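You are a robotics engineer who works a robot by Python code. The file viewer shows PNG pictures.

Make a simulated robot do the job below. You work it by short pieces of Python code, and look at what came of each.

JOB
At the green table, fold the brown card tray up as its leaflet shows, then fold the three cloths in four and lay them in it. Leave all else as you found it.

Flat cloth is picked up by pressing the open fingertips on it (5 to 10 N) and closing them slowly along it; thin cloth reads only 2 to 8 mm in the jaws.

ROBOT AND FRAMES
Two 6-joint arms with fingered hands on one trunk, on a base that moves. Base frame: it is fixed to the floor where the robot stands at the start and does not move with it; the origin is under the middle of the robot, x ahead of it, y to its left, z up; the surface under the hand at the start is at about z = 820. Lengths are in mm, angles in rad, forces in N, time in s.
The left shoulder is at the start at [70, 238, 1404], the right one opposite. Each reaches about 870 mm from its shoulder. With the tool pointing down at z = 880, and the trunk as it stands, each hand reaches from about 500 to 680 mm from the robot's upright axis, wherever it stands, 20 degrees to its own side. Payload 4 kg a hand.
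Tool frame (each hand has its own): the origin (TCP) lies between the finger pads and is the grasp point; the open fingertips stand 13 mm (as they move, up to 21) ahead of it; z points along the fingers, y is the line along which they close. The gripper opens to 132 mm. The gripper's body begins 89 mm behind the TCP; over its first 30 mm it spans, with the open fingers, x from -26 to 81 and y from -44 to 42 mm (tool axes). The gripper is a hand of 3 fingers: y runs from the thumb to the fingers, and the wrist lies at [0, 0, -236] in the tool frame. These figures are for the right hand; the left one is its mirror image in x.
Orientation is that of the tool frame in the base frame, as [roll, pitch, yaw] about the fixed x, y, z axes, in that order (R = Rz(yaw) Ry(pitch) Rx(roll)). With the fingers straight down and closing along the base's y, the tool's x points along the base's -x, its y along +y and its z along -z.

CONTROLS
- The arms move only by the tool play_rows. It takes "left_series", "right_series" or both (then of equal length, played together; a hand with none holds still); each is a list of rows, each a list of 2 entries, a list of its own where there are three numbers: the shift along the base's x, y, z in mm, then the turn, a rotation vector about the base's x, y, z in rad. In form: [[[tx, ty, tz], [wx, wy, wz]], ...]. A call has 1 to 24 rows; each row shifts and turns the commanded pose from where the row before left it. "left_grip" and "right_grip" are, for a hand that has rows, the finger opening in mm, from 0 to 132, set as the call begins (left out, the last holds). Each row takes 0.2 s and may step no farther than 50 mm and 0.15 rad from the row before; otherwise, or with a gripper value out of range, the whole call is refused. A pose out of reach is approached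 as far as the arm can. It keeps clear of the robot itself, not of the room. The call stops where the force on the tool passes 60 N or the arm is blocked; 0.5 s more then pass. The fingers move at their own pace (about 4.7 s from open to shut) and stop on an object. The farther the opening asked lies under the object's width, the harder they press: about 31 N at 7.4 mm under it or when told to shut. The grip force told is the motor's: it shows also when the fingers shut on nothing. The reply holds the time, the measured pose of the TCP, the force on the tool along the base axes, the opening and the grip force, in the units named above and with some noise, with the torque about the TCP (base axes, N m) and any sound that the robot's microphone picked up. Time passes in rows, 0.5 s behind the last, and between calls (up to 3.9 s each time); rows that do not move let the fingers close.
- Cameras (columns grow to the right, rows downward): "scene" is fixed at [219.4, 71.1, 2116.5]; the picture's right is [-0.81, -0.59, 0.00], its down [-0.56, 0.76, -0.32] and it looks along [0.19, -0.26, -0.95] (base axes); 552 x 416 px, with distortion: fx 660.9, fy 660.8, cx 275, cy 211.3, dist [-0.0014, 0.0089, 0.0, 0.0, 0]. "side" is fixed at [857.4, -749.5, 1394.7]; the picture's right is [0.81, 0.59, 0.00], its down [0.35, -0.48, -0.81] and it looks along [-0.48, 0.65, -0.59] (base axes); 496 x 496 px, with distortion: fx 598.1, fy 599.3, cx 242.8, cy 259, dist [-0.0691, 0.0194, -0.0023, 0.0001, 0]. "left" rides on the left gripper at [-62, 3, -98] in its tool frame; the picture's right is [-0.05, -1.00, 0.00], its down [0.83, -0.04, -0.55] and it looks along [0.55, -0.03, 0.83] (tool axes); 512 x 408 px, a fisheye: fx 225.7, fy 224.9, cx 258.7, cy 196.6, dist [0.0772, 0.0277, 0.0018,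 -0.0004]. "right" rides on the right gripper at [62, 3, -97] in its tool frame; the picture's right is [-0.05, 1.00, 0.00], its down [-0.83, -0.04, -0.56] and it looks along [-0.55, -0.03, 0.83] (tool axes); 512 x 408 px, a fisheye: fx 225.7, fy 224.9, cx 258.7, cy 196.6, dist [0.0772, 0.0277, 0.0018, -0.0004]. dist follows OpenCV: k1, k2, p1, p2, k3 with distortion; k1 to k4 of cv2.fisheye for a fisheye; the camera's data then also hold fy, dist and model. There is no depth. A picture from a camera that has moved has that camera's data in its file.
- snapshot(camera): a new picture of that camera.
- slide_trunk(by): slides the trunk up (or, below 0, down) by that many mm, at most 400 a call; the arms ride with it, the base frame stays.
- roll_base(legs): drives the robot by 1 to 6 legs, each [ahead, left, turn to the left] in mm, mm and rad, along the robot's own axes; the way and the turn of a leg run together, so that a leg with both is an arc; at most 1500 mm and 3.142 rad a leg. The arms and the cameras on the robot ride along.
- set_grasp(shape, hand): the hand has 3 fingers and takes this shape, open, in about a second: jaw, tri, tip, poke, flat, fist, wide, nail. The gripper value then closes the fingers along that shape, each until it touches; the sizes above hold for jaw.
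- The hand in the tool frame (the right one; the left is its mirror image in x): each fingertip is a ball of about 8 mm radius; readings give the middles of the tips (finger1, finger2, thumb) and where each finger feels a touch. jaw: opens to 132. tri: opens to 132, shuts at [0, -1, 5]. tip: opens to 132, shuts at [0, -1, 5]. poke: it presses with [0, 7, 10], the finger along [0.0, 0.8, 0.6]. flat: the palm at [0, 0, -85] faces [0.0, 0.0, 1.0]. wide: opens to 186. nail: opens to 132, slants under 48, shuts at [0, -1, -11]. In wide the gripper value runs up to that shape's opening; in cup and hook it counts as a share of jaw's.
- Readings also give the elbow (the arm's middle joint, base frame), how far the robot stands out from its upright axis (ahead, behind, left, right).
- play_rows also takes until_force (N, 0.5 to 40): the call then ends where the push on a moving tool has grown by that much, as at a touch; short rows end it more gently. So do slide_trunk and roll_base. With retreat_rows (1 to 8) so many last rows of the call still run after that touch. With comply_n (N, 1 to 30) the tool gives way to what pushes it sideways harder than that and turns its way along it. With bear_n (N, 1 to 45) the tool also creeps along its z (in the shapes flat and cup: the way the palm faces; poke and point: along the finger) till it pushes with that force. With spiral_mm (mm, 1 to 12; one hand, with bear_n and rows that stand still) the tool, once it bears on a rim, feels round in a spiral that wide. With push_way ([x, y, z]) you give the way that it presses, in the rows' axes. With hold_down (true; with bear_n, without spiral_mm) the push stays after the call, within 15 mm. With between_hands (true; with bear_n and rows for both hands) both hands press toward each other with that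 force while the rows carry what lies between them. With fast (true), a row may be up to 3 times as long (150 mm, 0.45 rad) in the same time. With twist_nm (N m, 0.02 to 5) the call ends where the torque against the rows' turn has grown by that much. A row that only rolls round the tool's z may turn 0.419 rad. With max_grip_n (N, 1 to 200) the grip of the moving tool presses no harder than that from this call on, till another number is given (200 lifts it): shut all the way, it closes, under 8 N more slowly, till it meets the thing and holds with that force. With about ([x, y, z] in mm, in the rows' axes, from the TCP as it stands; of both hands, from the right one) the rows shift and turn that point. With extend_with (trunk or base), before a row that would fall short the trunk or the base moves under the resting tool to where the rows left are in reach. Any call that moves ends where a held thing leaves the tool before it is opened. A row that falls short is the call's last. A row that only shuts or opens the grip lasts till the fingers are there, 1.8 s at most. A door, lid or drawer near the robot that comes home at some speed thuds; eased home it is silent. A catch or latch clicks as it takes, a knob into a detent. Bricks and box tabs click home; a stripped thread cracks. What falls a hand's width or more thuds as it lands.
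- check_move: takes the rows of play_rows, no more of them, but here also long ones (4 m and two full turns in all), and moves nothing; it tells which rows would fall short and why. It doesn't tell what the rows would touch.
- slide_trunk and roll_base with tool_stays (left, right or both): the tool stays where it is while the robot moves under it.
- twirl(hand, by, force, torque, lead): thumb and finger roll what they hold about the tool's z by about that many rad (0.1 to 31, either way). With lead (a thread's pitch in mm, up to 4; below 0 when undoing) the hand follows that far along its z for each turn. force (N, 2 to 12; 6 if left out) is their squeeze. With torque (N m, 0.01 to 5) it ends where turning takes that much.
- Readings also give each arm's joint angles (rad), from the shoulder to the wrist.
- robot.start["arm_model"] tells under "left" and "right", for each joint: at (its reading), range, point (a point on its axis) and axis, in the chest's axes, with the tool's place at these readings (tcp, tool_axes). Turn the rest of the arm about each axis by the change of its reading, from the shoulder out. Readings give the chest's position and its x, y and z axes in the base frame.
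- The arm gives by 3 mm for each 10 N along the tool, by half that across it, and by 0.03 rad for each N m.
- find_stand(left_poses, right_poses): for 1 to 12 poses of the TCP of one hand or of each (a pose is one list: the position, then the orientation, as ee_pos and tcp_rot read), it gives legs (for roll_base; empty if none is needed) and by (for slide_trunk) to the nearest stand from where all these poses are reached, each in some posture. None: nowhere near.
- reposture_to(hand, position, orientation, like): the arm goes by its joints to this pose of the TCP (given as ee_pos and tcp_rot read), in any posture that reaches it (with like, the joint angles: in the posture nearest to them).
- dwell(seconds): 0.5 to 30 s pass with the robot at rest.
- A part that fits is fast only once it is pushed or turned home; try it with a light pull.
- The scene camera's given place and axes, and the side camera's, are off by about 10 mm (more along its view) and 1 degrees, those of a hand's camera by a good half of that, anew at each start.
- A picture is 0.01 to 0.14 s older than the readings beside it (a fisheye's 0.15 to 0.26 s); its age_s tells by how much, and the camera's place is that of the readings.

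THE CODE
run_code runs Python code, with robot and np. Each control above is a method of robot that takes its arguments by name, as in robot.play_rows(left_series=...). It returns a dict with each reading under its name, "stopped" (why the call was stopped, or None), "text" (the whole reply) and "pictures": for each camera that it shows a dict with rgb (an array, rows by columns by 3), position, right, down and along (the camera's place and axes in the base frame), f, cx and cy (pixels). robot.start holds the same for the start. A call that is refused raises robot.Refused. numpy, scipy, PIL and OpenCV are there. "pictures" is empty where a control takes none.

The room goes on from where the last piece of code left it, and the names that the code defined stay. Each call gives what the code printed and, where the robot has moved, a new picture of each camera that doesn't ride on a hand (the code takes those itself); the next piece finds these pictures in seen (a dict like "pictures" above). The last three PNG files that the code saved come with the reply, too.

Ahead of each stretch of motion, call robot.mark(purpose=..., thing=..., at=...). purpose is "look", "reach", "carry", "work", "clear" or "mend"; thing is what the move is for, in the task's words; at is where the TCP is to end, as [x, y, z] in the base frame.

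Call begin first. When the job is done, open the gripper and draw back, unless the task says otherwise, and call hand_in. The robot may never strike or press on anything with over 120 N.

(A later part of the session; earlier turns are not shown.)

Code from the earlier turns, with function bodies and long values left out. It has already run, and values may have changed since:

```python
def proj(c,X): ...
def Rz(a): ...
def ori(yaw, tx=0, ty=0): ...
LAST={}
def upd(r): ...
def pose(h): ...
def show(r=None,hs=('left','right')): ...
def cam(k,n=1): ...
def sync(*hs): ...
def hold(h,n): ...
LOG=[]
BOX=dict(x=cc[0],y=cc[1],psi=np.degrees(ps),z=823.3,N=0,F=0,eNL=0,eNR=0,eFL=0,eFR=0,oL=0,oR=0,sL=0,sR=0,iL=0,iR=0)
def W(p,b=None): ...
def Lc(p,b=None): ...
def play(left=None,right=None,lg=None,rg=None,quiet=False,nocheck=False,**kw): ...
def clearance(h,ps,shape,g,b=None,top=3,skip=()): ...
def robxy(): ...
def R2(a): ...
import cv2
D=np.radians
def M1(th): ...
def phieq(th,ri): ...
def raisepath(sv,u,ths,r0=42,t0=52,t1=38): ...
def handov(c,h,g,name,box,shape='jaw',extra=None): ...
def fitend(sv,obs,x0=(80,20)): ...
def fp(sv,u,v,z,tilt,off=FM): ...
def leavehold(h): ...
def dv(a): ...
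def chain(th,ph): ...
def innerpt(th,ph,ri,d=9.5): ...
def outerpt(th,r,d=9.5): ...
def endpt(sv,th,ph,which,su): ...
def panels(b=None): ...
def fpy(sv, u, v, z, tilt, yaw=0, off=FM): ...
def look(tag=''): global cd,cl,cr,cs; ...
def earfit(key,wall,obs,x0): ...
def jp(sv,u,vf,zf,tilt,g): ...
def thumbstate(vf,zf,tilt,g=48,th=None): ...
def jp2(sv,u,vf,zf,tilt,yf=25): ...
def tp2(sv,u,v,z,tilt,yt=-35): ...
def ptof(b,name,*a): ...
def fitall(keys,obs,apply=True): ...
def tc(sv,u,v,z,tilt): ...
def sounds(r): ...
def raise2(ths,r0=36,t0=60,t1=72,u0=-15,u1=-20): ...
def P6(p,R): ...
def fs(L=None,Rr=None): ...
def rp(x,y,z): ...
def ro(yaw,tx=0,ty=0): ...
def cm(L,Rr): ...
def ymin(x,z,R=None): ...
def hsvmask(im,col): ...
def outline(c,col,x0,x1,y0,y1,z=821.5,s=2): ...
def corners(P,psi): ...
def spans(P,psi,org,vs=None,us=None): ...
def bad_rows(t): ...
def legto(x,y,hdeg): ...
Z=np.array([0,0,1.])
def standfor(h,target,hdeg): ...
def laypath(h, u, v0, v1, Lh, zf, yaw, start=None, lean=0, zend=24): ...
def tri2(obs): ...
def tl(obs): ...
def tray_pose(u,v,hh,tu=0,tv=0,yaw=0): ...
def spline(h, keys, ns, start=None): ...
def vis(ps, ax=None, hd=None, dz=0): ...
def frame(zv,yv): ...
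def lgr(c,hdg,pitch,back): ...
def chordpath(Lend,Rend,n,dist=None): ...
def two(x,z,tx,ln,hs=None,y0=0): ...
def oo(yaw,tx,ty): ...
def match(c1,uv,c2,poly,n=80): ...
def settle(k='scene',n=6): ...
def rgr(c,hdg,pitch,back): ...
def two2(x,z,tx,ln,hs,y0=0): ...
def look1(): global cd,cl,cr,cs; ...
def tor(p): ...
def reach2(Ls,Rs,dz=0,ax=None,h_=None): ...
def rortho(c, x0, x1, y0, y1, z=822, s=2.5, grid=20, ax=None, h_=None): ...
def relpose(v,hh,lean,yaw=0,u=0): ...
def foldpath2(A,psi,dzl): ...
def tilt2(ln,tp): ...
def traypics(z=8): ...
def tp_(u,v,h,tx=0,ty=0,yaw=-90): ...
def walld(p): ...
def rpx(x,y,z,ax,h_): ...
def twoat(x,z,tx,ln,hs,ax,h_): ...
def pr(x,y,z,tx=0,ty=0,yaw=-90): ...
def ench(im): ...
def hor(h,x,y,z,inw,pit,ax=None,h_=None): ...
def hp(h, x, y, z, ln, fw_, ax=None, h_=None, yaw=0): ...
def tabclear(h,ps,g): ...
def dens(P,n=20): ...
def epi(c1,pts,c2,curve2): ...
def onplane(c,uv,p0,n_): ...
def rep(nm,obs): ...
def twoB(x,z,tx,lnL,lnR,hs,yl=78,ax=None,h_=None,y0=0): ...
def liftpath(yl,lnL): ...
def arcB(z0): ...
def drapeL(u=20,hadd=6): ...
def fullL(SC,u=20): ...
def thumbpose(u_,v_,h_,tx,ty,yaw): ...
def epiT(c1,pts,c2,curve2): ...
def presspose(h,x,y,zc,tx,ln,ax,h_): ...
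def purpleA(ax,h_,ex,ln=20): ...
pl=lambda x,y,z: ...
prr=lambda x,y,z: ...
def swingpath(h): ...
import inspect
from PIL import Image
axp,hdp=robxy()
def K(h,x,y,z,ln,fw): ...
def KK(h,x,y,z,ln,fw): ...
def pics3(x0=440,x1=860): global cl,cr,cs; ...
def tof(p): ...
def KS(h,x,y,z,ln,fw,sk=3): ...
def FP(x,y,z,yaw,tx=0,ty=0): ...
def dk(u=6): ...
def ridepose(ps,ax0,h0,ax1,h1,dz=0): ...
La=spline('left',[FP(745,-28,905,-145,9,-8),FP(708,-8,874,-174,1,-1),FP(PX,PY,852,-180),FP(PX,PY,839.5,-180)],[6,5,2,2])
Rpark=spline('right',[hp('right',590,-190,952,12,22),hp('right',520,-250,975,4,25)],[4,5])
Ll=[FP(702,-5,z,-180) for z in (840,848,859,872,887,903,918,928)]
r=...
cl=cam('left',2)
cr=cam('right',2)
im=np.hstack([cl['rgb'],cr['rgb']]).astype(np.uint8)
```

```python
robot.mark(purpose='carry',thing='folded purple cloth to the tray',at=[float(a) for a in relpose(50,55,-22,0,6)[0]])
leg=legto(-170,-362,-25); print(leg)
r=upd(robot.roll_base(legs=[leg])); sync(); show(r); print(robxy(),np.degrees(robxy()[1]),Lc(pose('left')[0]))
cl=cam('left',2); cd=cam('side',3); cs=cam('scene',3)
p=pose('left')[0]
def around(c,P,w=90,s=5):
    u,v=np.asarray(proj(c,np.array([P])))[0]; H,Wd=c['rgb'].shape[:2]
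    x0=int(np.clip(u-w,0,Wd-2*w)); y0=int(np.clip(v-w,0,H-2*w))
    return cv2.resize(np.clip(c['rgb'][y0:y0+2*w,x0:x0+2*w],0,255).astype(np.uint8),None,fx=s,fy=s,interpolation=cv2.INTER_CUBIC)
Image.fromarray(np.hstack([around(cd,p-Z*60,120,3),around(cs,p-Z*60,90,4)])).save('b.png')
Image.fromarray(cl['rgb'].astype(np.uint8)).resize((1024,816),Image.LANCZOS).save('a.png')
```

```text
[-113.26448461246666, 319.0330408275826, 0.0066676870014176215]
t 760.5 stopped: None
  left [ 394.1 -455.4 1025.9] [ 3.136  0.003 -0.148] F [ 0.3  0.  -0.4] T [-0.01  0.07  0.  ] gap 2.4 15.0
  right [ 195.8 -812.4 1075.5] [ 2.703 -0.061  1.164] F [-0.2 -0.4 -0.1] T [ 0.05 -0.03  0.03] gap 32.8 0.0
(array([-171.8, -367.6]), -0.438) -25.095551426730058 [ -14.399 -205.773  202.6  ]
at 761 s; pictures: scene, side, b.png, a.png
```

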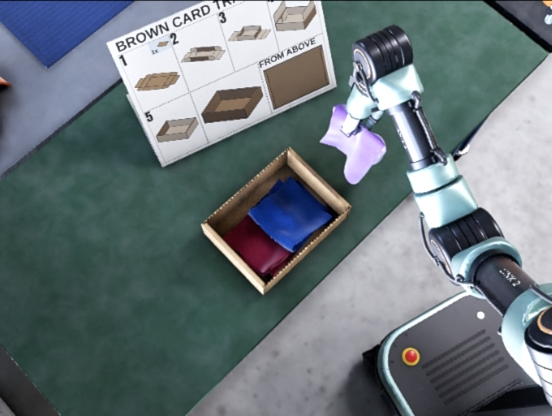

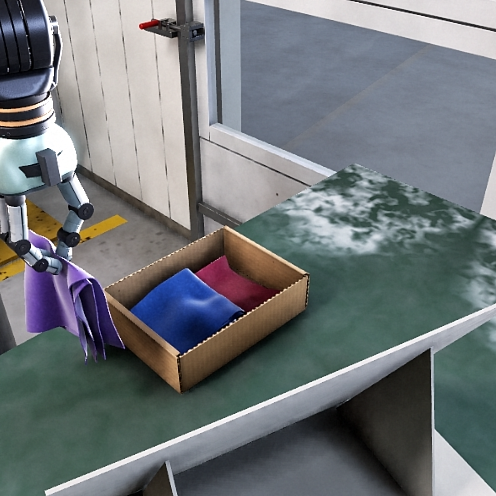

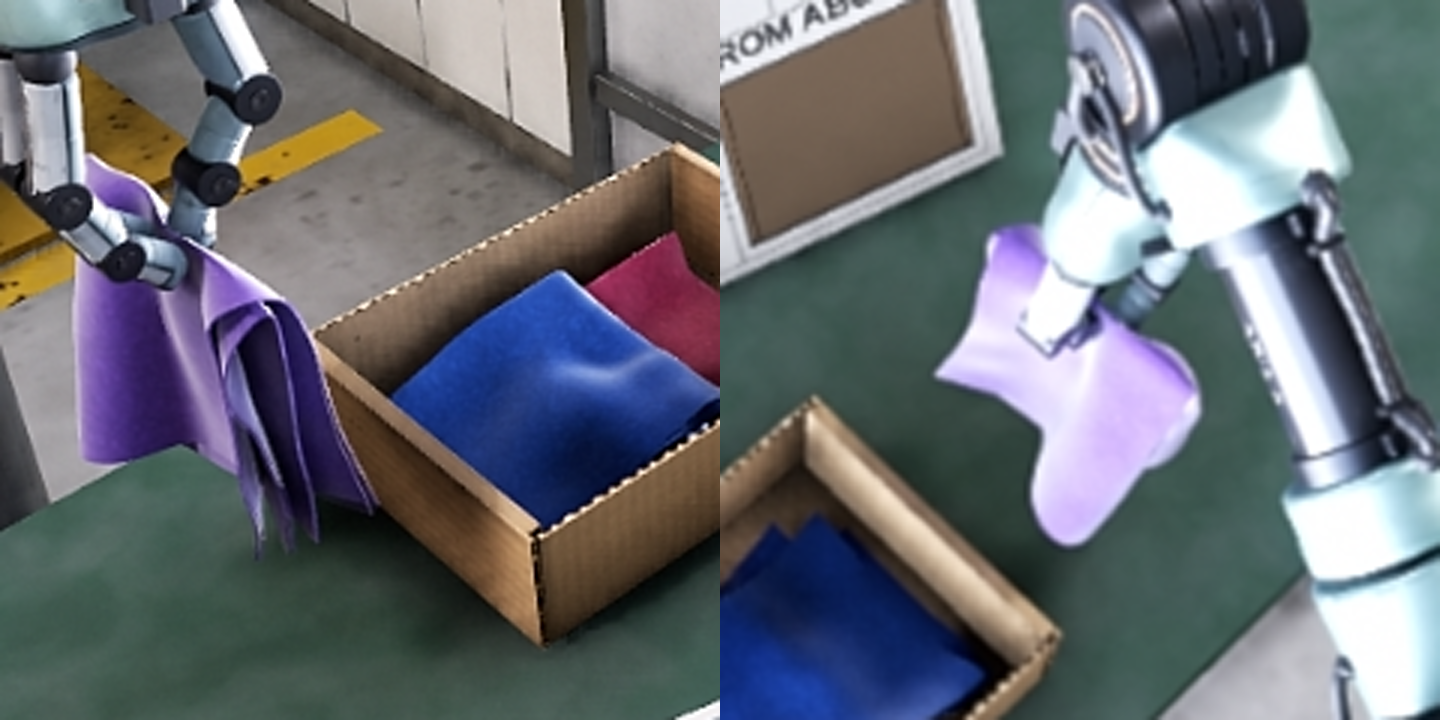

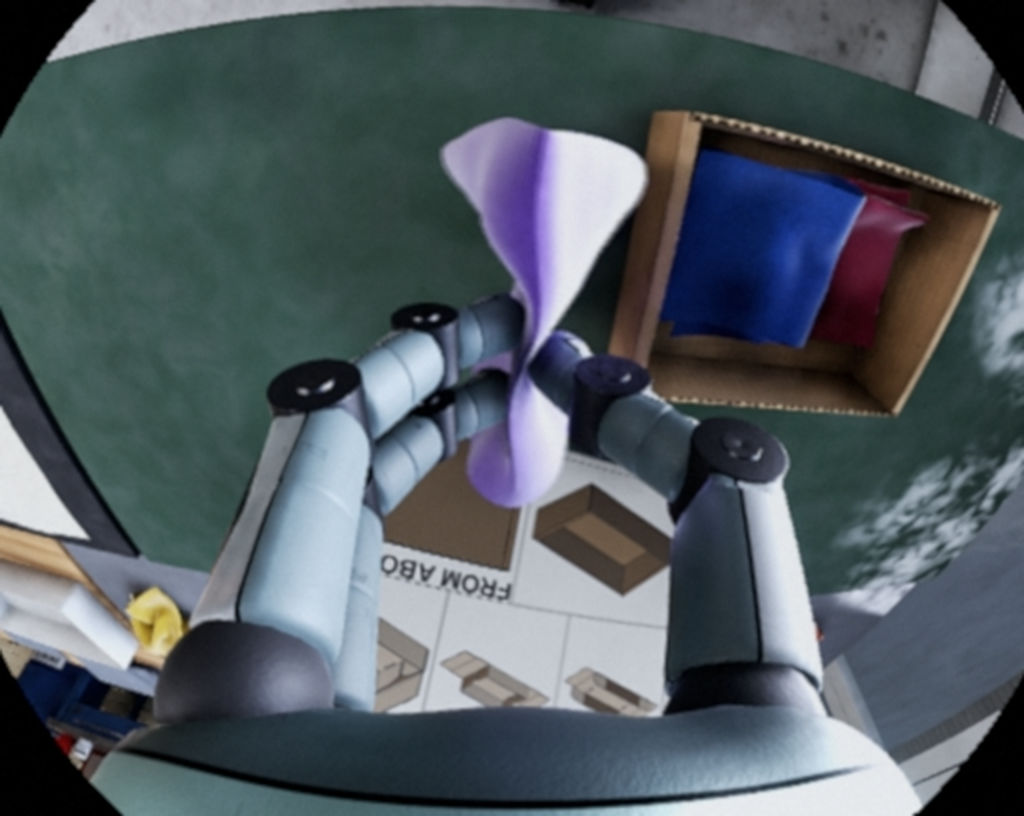

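```python
U0=5
st=Lc(pose('left')[0])
N=22; T1=[]
y0=np.degrees(np.arctan2(-(Rz(-D(BOX['psi']))@pose('left')[1])[0,1],(Rz(-D(BOX['psi']))@pose('left')[1])[1,1])); y0=y0-360 if y0>0 else y0; print(y0)
for i in range(1,N+1):
    s=i/N
    T1.append((W([st[0]+(U0-st[0])*s,st[1]-4*np.sin(np.pi*s)+14*s**3,st[2]+(170-st[2])*s**2.2]),Rz(D(BOX['psi']))@ori(y0*(1-s))))
T2=spline('left',[relpose(v,h,ln,0,U0) for v,h,ln in [(-165,166,2),(-125,165,2),(-85,159,0)]],[2,3,3],start=T1[-1])
print(bad_rows(cm(T1,None)), bad_rows(cm(T1[::3]+[T1[-1]]+T2,None)))
r=play(T1+T2,None)
print(Lc(pose('left')[0]))
def traypics():
    global cl,cd,cs
    cl=cam('left',2); cd=cam('side',3); cs=cam('scene',3)
    Image.fromarray(np.hstack([around(cd,W([0,-30,70]),150,3),around(cs,W([0,-30,70]),112,900/224)])).save('b.png')
    Image.fromarray(cl['rgb'].astype(np.uint8)).resize((1024,816),Image.LANCZOS).save('a.png')
traypics()
```

```text
-178.42508377993397
{'left': ([], ''), 'right': ([], '')} {'left': ([], ''), 'right': ([], '')}
t 768.3 stopped: None
  left [ 433.9 -339.9  982.1] [-3.14  -0.005  2.964] F [ 0.1 -0.6 -0.1] T [ 0.09  0.02 -0.01] gap 0.8 15.0
  > left joints allow a turn about the tool's z of: [4.712, -1.047]
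[  4.627 -85.099 158.8  ]
at 769 s; pictures: scene, side, b.png, a.png
```

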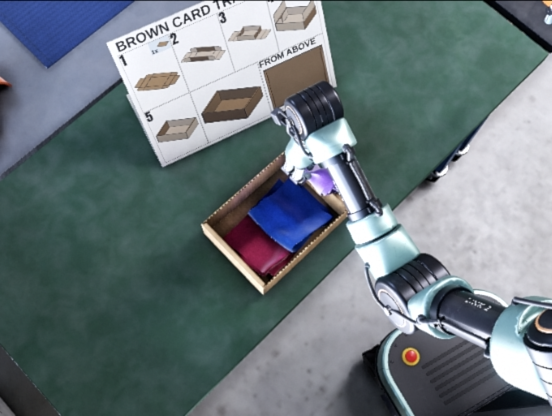

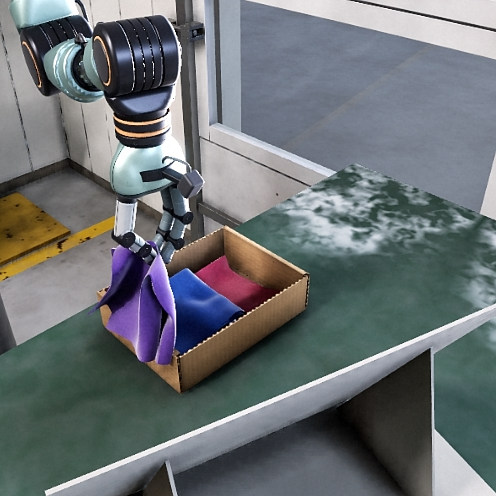

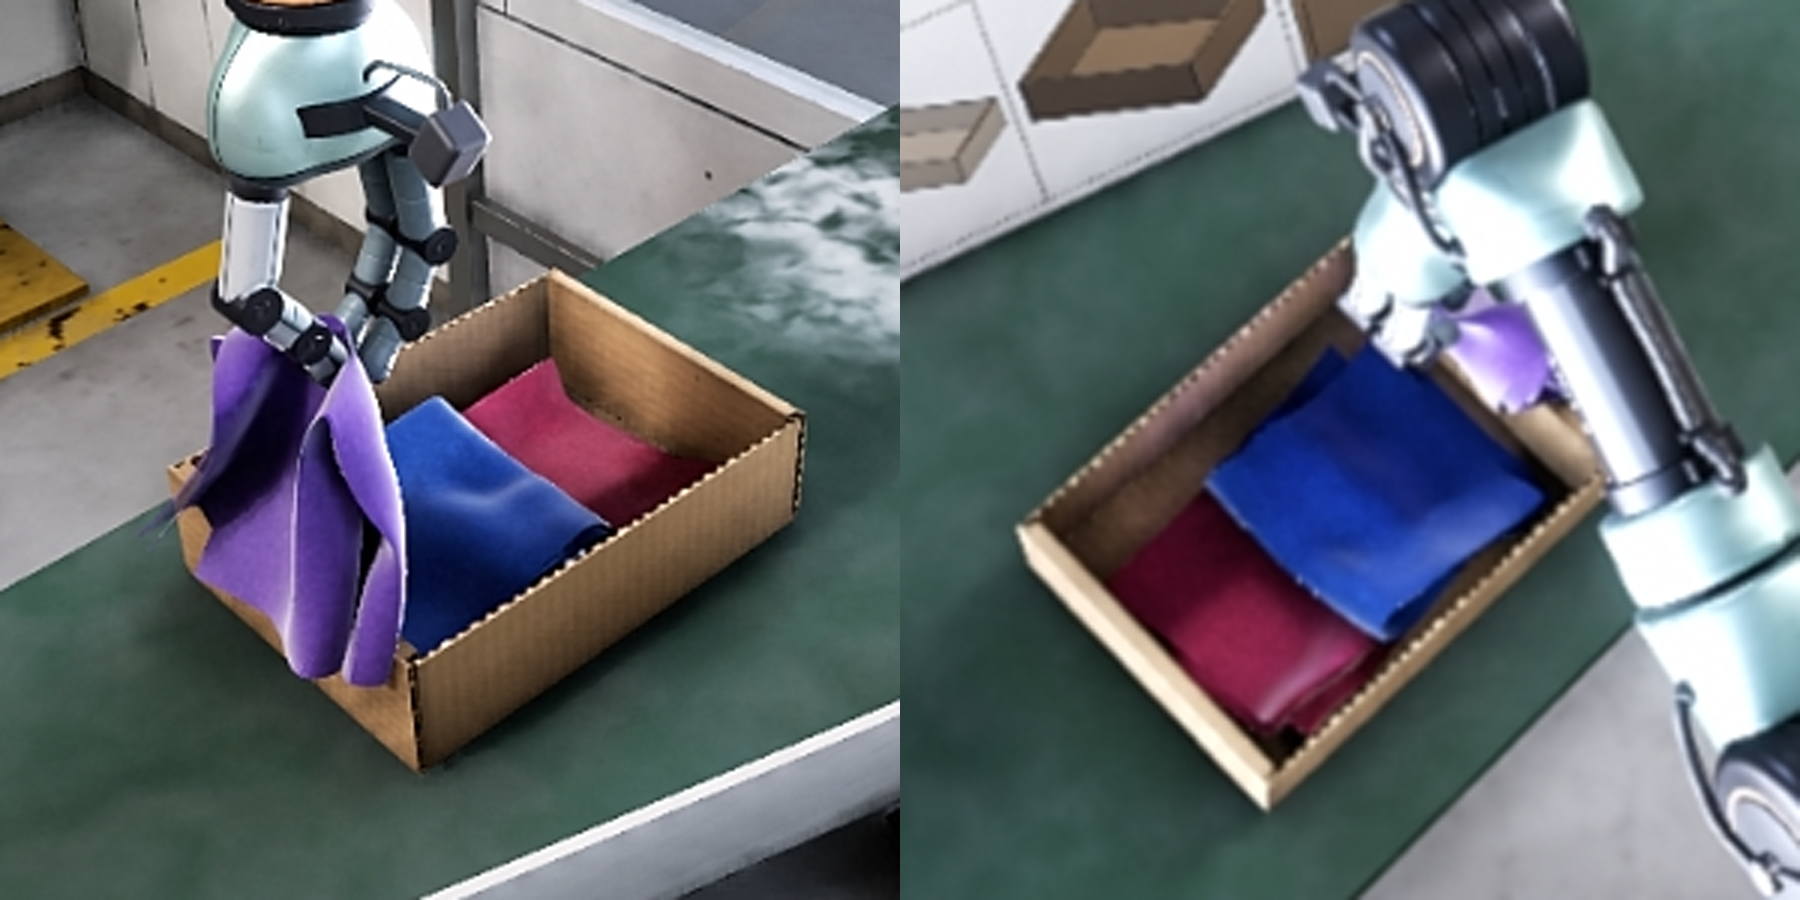

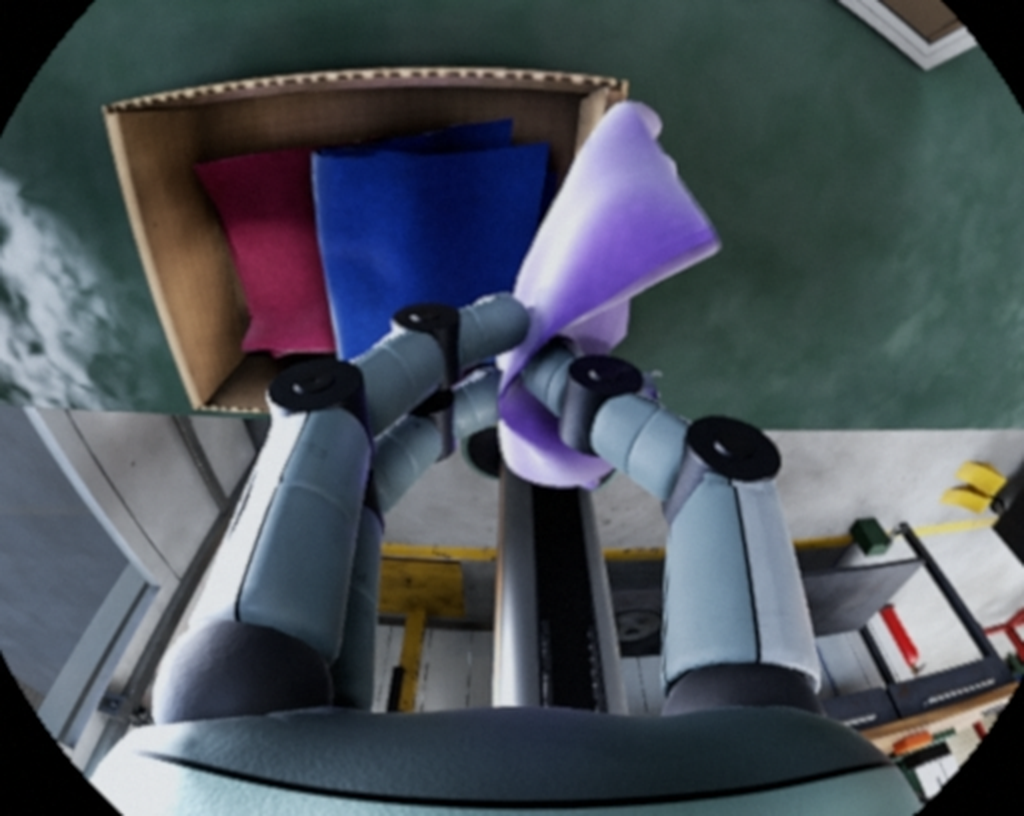

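```python
cd=cam('side',5); cr=cam('right',3); cl=cam('left',3)
Image.fromarray(around(cd,W([0,-110,110]),75,7)).save('b.png')
Image.fromarray(cv2.resize(cl['rgb'][30:280,190:400].astype(np.uint8),None,fx=4,fy=4,interpolation=cv2.INTER_CUBIC)).save('a.png')
Image.fromarray(cr['rgb'].astype(np.uint8)).resize((1024,816),Image.LANCZOS).save('c.png')
print(LOG[-1][:600])
```

```text
time_s: 768.3
left_ee_pos: [433.9, -339.9, 982.1]
left_tcp_rot: [-3.14, -0.005, 2.964]
left_contact_force: [0.1, -0.6, -0.1]
left_ft_torque: [0.09, 0.02, -0.01]
left_finger_gap: 0.8
left_finger_force: 15.0
left_shape: jaw
left_fingertips: [[-11.7, 4.6, 4.7], [11.6, 6.3, 5.0], [0.1, -10.0, 3.2]]
left_joint angles: [0.435, 0.112, 0.0, 1.489, 0.112, -1.925, 1.822]
left_elbow: [152.0, -215.0, 1139.0]
right_ee_pos: [196.2, -812.6, 1075.5]
right_tcp_rot: [2.703, -0.061, 1.164]
right_contact_force: [-0.3, -0.4, -0.2]
right_ft_torque: [0.06, -0.05, 0.03]
right_finger_gap: 32.8
right_finger_force: 0.0
at 769 s; pictures: b.png, a.png, c.png
```

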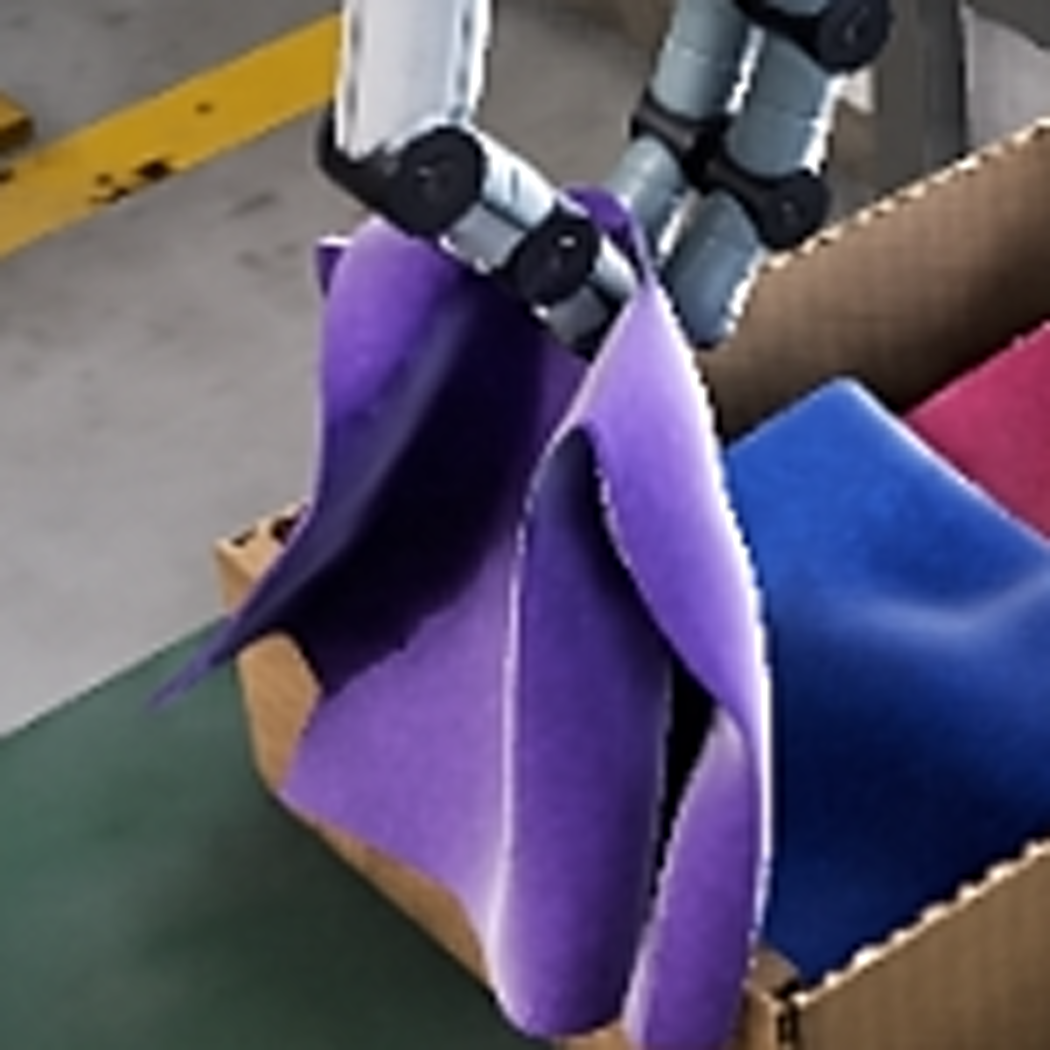

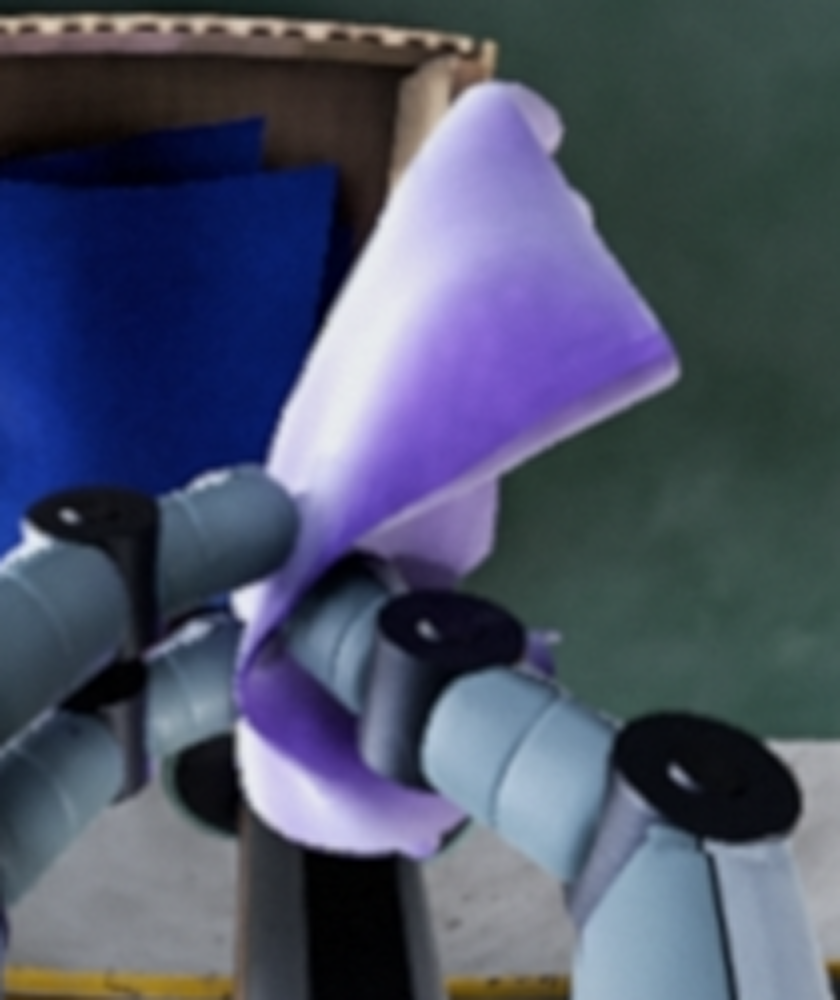

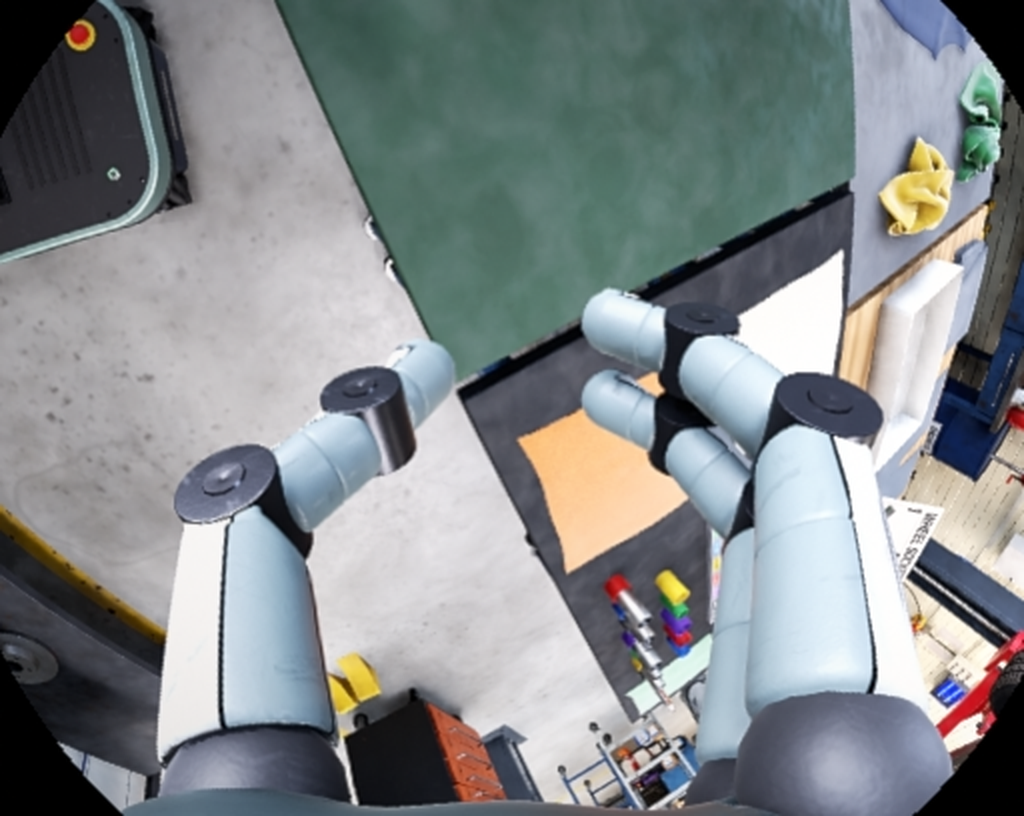

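```python
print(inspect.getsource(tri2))
def offs(c,P,w):
    u,v=np.asarray(proj(c,np.array([P])))[0]; H,Wd=c['rgb'].shape[:2]
    return int(np.clip(u-w,0,Wd-2*w)),int(np.clip(v-w,0,H-2*w))
ox,oy=offs(cd,W([0,-110,110]),75)
sd=lambda x,y:(ox+(x+.5)/7-.5,oy+(y+.5)/7-.5); hc=lambda x,y:(190+(x+.5)/4-.5,30+(y+.5)/4-.5)
for nm,a,b in [('near corner',sd(152,706),hc(555,638)),('crest near end',sd(318,245),hc(430,855)),('crest far end',sd(580,428),hc(678,370)),('bottom mid',sd(280,795),hc(495,545)),('under tube end',sd(690,1055),hc(545,120)),('top tube end',sd(560,1035),hc(590,215))]:
    t=tri2(cd,a,cl,b); print(nm,Lc(t[0] if isinstance(t,tuple) else t).round(0),t[1] if isinstance(t,tuple) else '')
```

```text
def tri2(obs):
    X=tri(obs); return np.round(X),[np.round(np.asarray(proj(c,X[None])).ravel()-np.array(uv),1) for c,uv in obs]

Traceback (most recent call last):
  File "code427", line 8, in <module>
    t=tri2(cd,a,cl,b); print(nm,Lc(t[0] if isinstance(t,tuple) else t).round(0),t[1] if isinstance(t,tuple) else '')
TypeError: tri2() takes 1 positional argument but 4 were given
at 769 s; pictures: none, as the robot has not moved
```

```python
for nm,a,b in [('near corner',sd(152,706),hc(555,638)),('crest near end',sd(318,245),hc(430,855)),('crest far end',sd(580,428),hc(678,370)),('bottom mid',sd(280,795),hc(495,545)),('under tube end',sd(690,1055),hc(545,120)),('top tube end',sd(560,1035),hc(590,215))]:
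    t=tri2([(cd,a),(cl,b)]); print(nm,Lc(t[0]).round(0),t[1])
```

```text
near corner [ -54. -163.   66.] [array([0.3, 0.3]), array([0.2, 0.5])]
crest near end [ -49. -115.  150.] [array([0.3, 0.4]), array([0.1, 0.8])]
crest far end [  46. -127.  168.] [array([-0.6, -0.3]), array([-0.9, -1.6])]
bottom mid [ -38. -148.   45.] [array([0.5, 0.3]), array([0.3, 0.6])]
under tube end [  72. -139.   53.] [array([-1.9, -0.3]), array([-1.7, -2.1])]
top tube end [  53. -153.   53.] [array([-1.8, -0.5]), array([-1.5, -2.1])]
at 769 s; pictures: none, as the robot has not moved
```

```python
T3=spline('left',[relpose(v,h,ln,0,U0) for v,h,ln in [(-48,143,-4),(-16,121,-10),(11,98,-16),(32,76,-21)]],[3,3,3,3])
print(bad_rows(cm(T3+[relpose(47,52,-23,0,U0)],None)))
r=play(T3,None)
print(Lc(pose('left')[0]))
traypics()
```

```text
{'left': ([], ''), 'right': ([], '')}
t 772.1 stopped: None
  left [ 455.6 -224.4  898.6] [-2.775 -0.002  2.967] F [ 0.  -0.5  0.2] T [ 0.08  0.02 -0.03] gap 1.0 15.4
  > left joints allow a turn about the tool's z of: [4.538, -1.396]
[ 5.831 32.416 75.3  ]
at 772 s; pictures: scene, side, b.png, a.png
```

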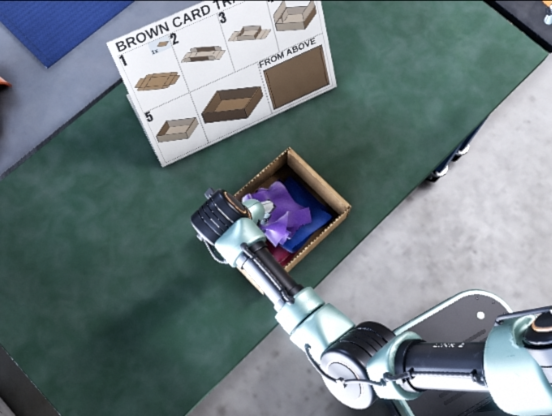

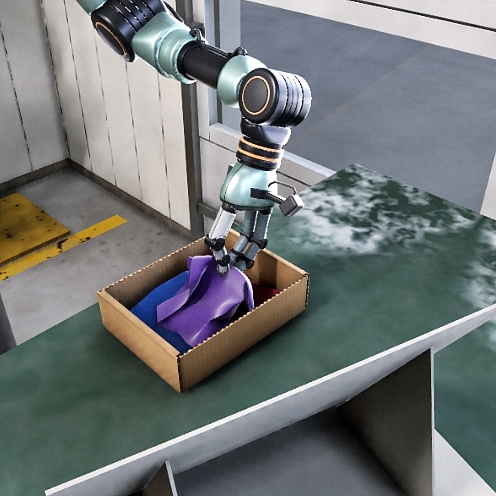

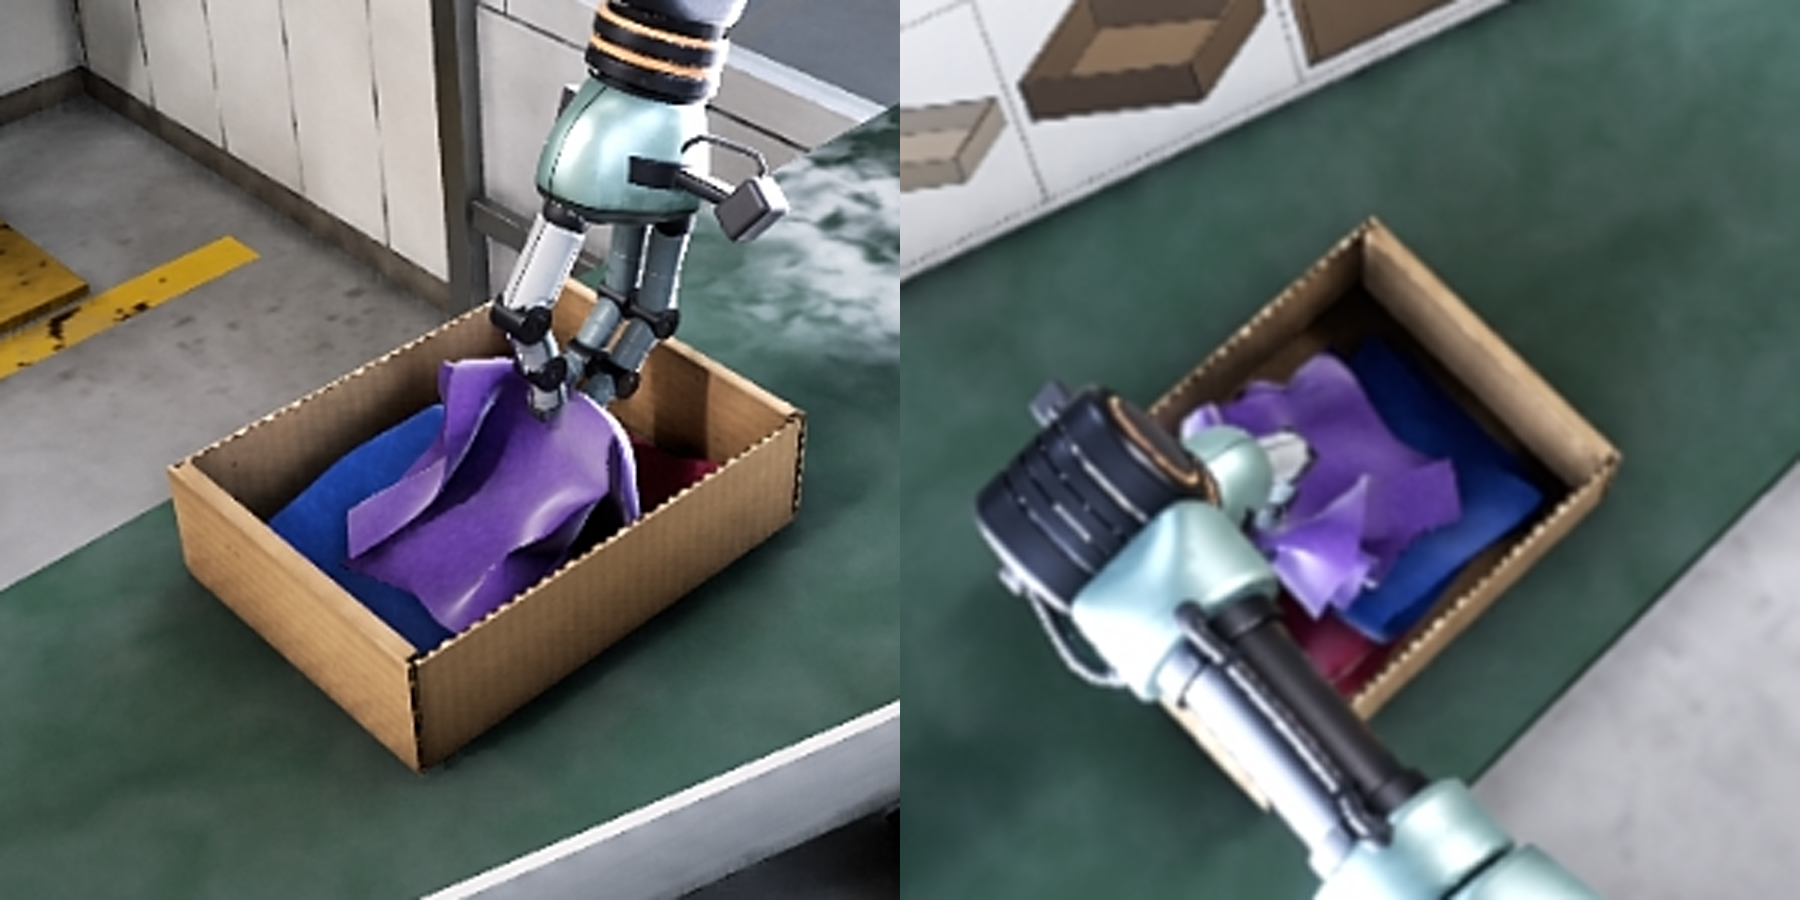

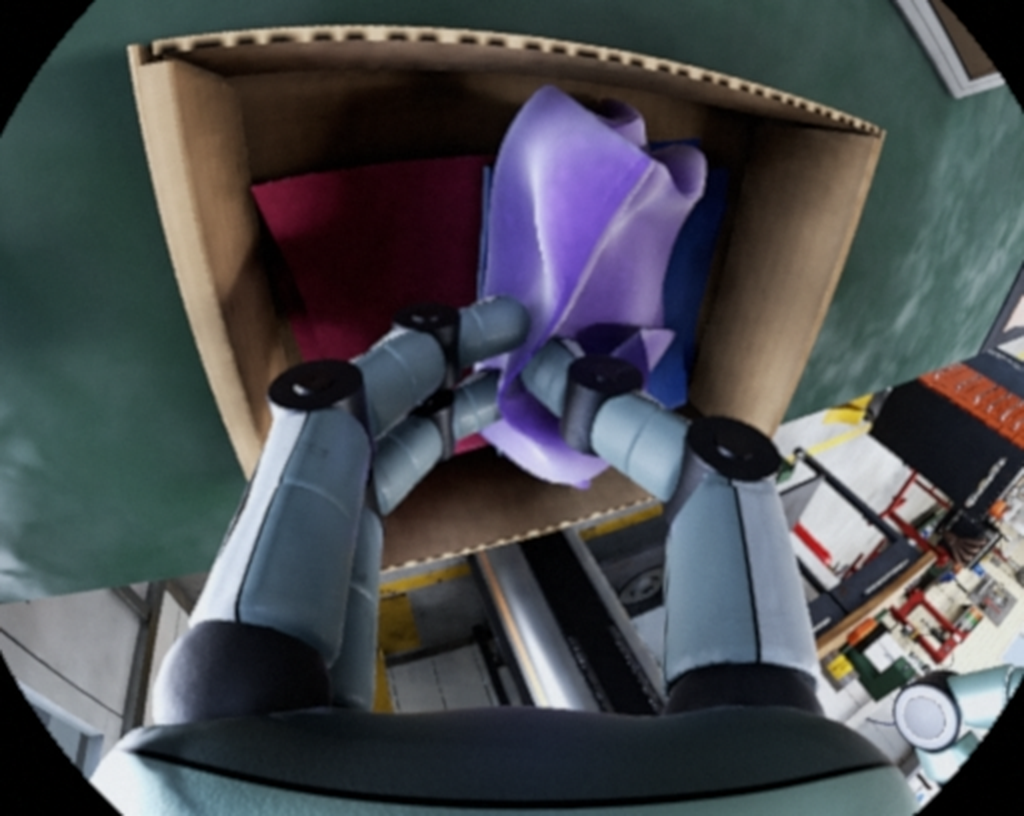

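```python
cd=cam('side',6); cs=cam('scene',6); cl=cam('left',3)
Pc=W([0,-10,45])
Image.fromarray(around(cd,Pc,65,8)).save('a.png')
Image.fromarray(around(cs,Pc,52,10)).save('b.png')
Image.fromarray(cv2.resize(cl['rgb'][30:260,200:380].astype(np.uint8),None,fx=4.5,fy=4.5,interpolation=cv2.INTER_CUBIC)).save('c.png')
od=offs(cd,Pc,65); os_=offs(cs,Pc,52)
```

```text
at 772 s; pictures: a.png, b.png, c.png
```

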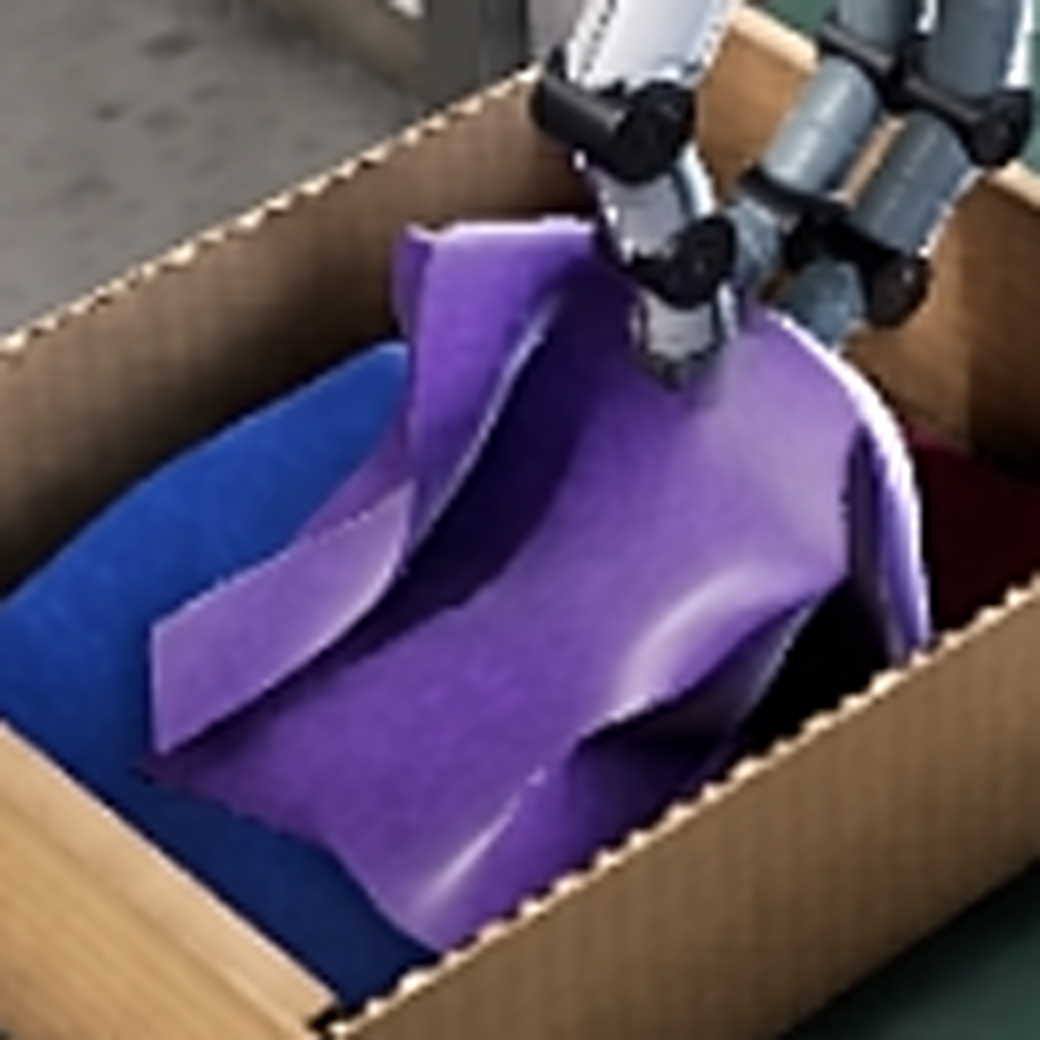

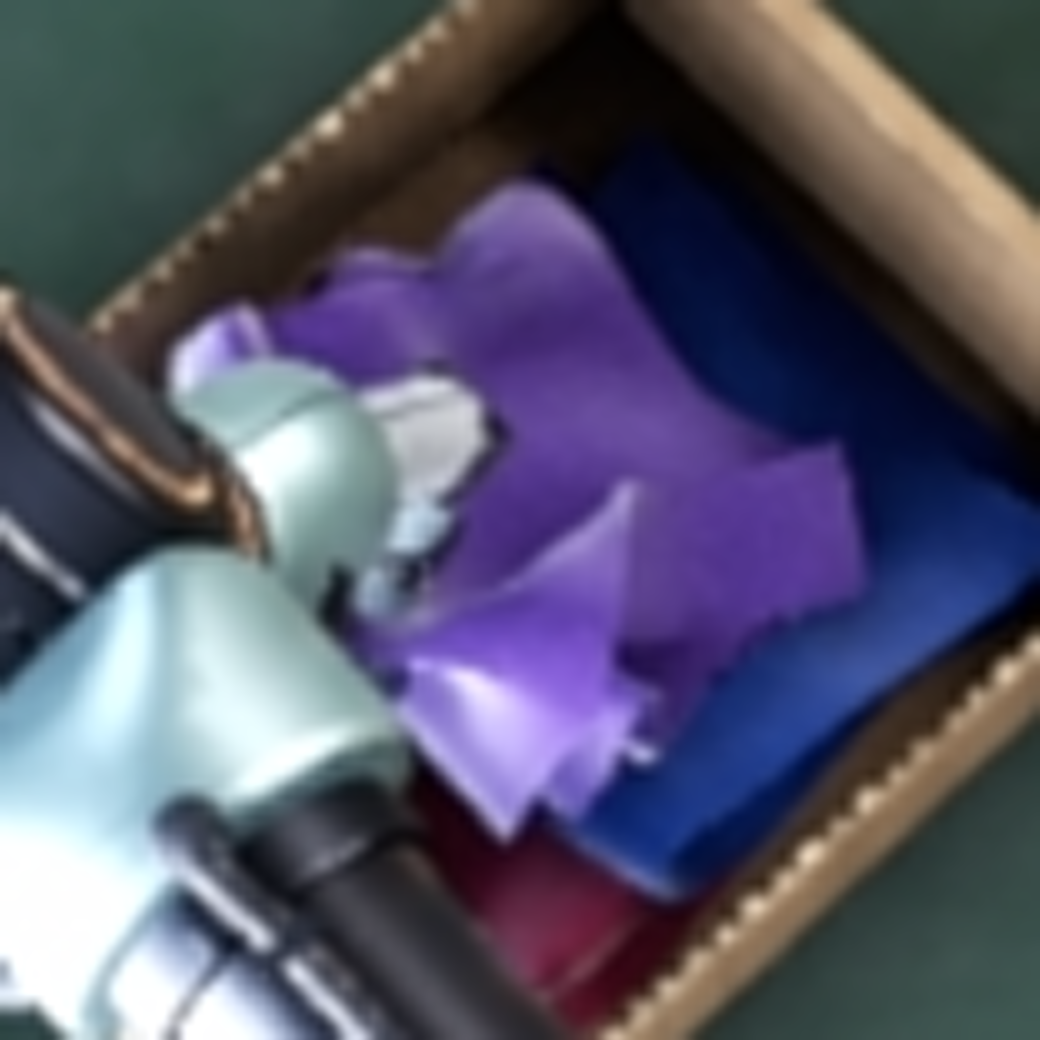

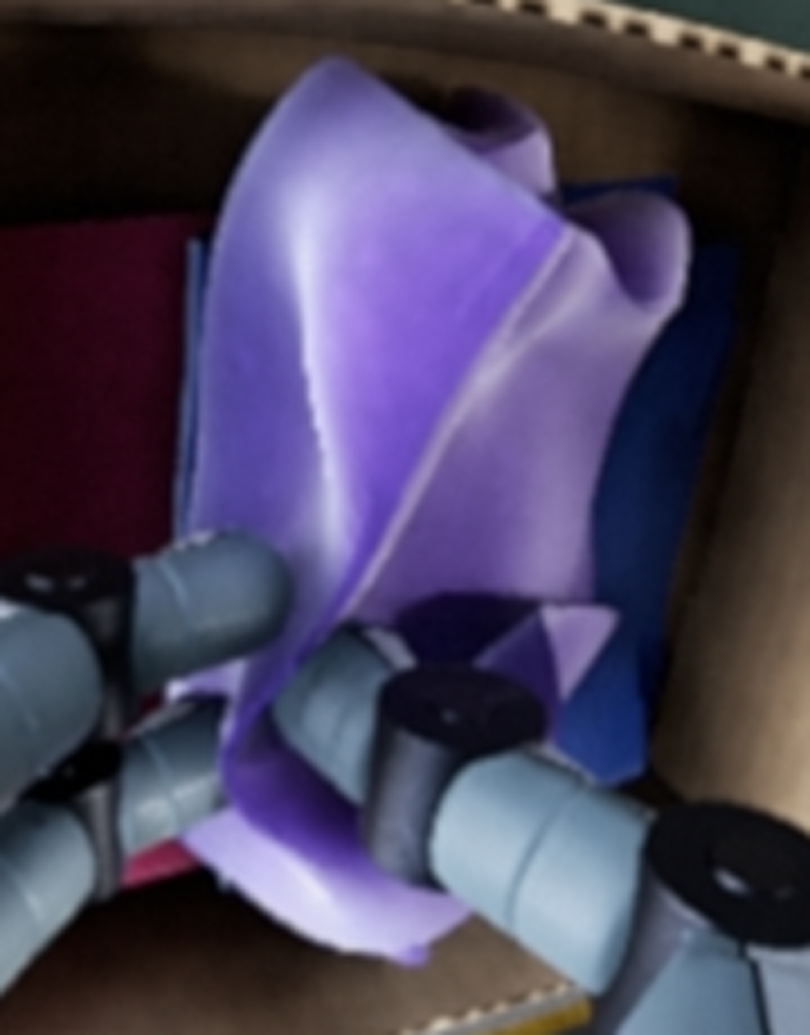

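```python
sd=lambda x,y:(od[0]+(x+.5)/8-.5,od[1]+(y+.5)/8-.5); sc=lambda x,y:(os_[0]+(x+.5)/10-.5,os_[1]+(y+.5)/10-.5); hc=lambda x,y:(200+(x+.5)/4.5-.5,30+(y+.5)/4.5-.5)
for nm,o in [('near corner',[(cd,sd(152,628)),(cs,sc(868,590))]),('pleat ridge end',[(cd,sd(162,752)),(cs,sc(838,442)),(cl,hc(617,608))]),
  ('crest near end',[(cd,sd(412,228)),(cs,sc(510,838)),(cl,hc(420,962))]),('ridge kink',[(cd,sd(408,560)),(cs,sc(632,482))]),('edge kink',[(cd,sd(412,485)),(cs,sc(618,645))]),
  ('crest far end',[(cd,sd(860,428)),(cl,hc(570,225)),(cs,sc(248,308))]),('top tube end',[(cs,sc(530,182)),(cl,hc(660,198))]),('under tube end',[(cs,sc(360,252)),(cl,hc(490,92))]),('end mid',[(cd,sd(325,845)),(cs,sc(690,375))]),('under bulge',[(cl,hc(335,58)),(cd,sd(925,640))])]:
    t=tri2(o); print(nm,Lc(t[0]).round(0),t[1])
```

```text
near corner [-51. -57.  20.] [array([-0.1,  0. ]), array([-0.,  0.])]
pleat ridge end [-23. -75.  17.] [array([0.3, 0.8]), array([-0.2,  0.1]), array([0.6, 1.4])]
crest near end [-49.  19.  73.] [array([ 6.9, -1.1]), array([ 8.8, -7.7]), array([-21.3,   4.3])]
ridge kink [ -7. -31.  47.] [array([-0.1,  0. ]), array([-0.1,  0. ])]
edge kink [-30. -10.  39.] [array([ 1.5, -0. ]), array([ 1.1, -0.1])]
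crest far end [62. 10. 91.] [array([-0.6,  0.8]), array([3.4, 2.8]), array([-1.2,  0.4])]
top tube end [ 63. -73.   7.] [array([0. , 0.1]), array([ 0.1, -0.1])]
under tube end [ 79. -39.  -4.] [array([0.1, 0.3]), array([ 0.6, -0.7])]
end mid [  8. -65.  12.] [array([0.1, 0. ]), array([ 0.1, -0. ])]
under bulge [75. 17. 50.] [array([2.4, 3.9]), array([1.7, 0.5])]
at 772 s; pictures: none, as the robot has not moved
```

```python
for v,hh,ln,yw in [(52,54,-20,-20),(55,58,-22,-20),(58,62,-22,-20),(52,56,-25,-25),(55,56,-18,-25),(60,60,-18,-25),(55,56,-22,-35)]:
    p=relpose(v,hh,ln,yw,7); print(v,hh,ln,yw,clearance('left',p,'jaw',2,None,1),clearance('left',p,'jaw',20,None,1),bad_rows(cm([p],None))['left'])
```

```text
52 54 -20 -20 [(11.1, 'iL', 'f2m3')] [(4.4, 'iL', 'f2m2')] ([], '')
55 58 -22 -20 [(9.7, 'iL', 'f2m2')] [(2.6, 'iL', 'f2m2')] ([], '')
58 62 -22 -20 [(9.6, 'iL', 'f2m2')] [(2.8, 'iL', 'f2m1')] ([], '')
52 56 -25 -25 [(8.6, 'iL', 'f2m3')] [(1.9, 'iL', 'f2m3')] ([], '')
55 56 -18 -25 [(10.9, 'iL', 'f2m2')] [(4.3, 'iL', 'f2m2')] ([], '')
60 60 -18 -25 [(8.9, 'iL', 'f2m1')] [(2.2, 'iL', 'f2m1')] ([], '')
55 56 -22 -35 [(9.3, 'iL', 'f2m2')] [(2.9, 'iL', 'f2m2')] ([], '')
at 772 s; pictures: scene, side
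```

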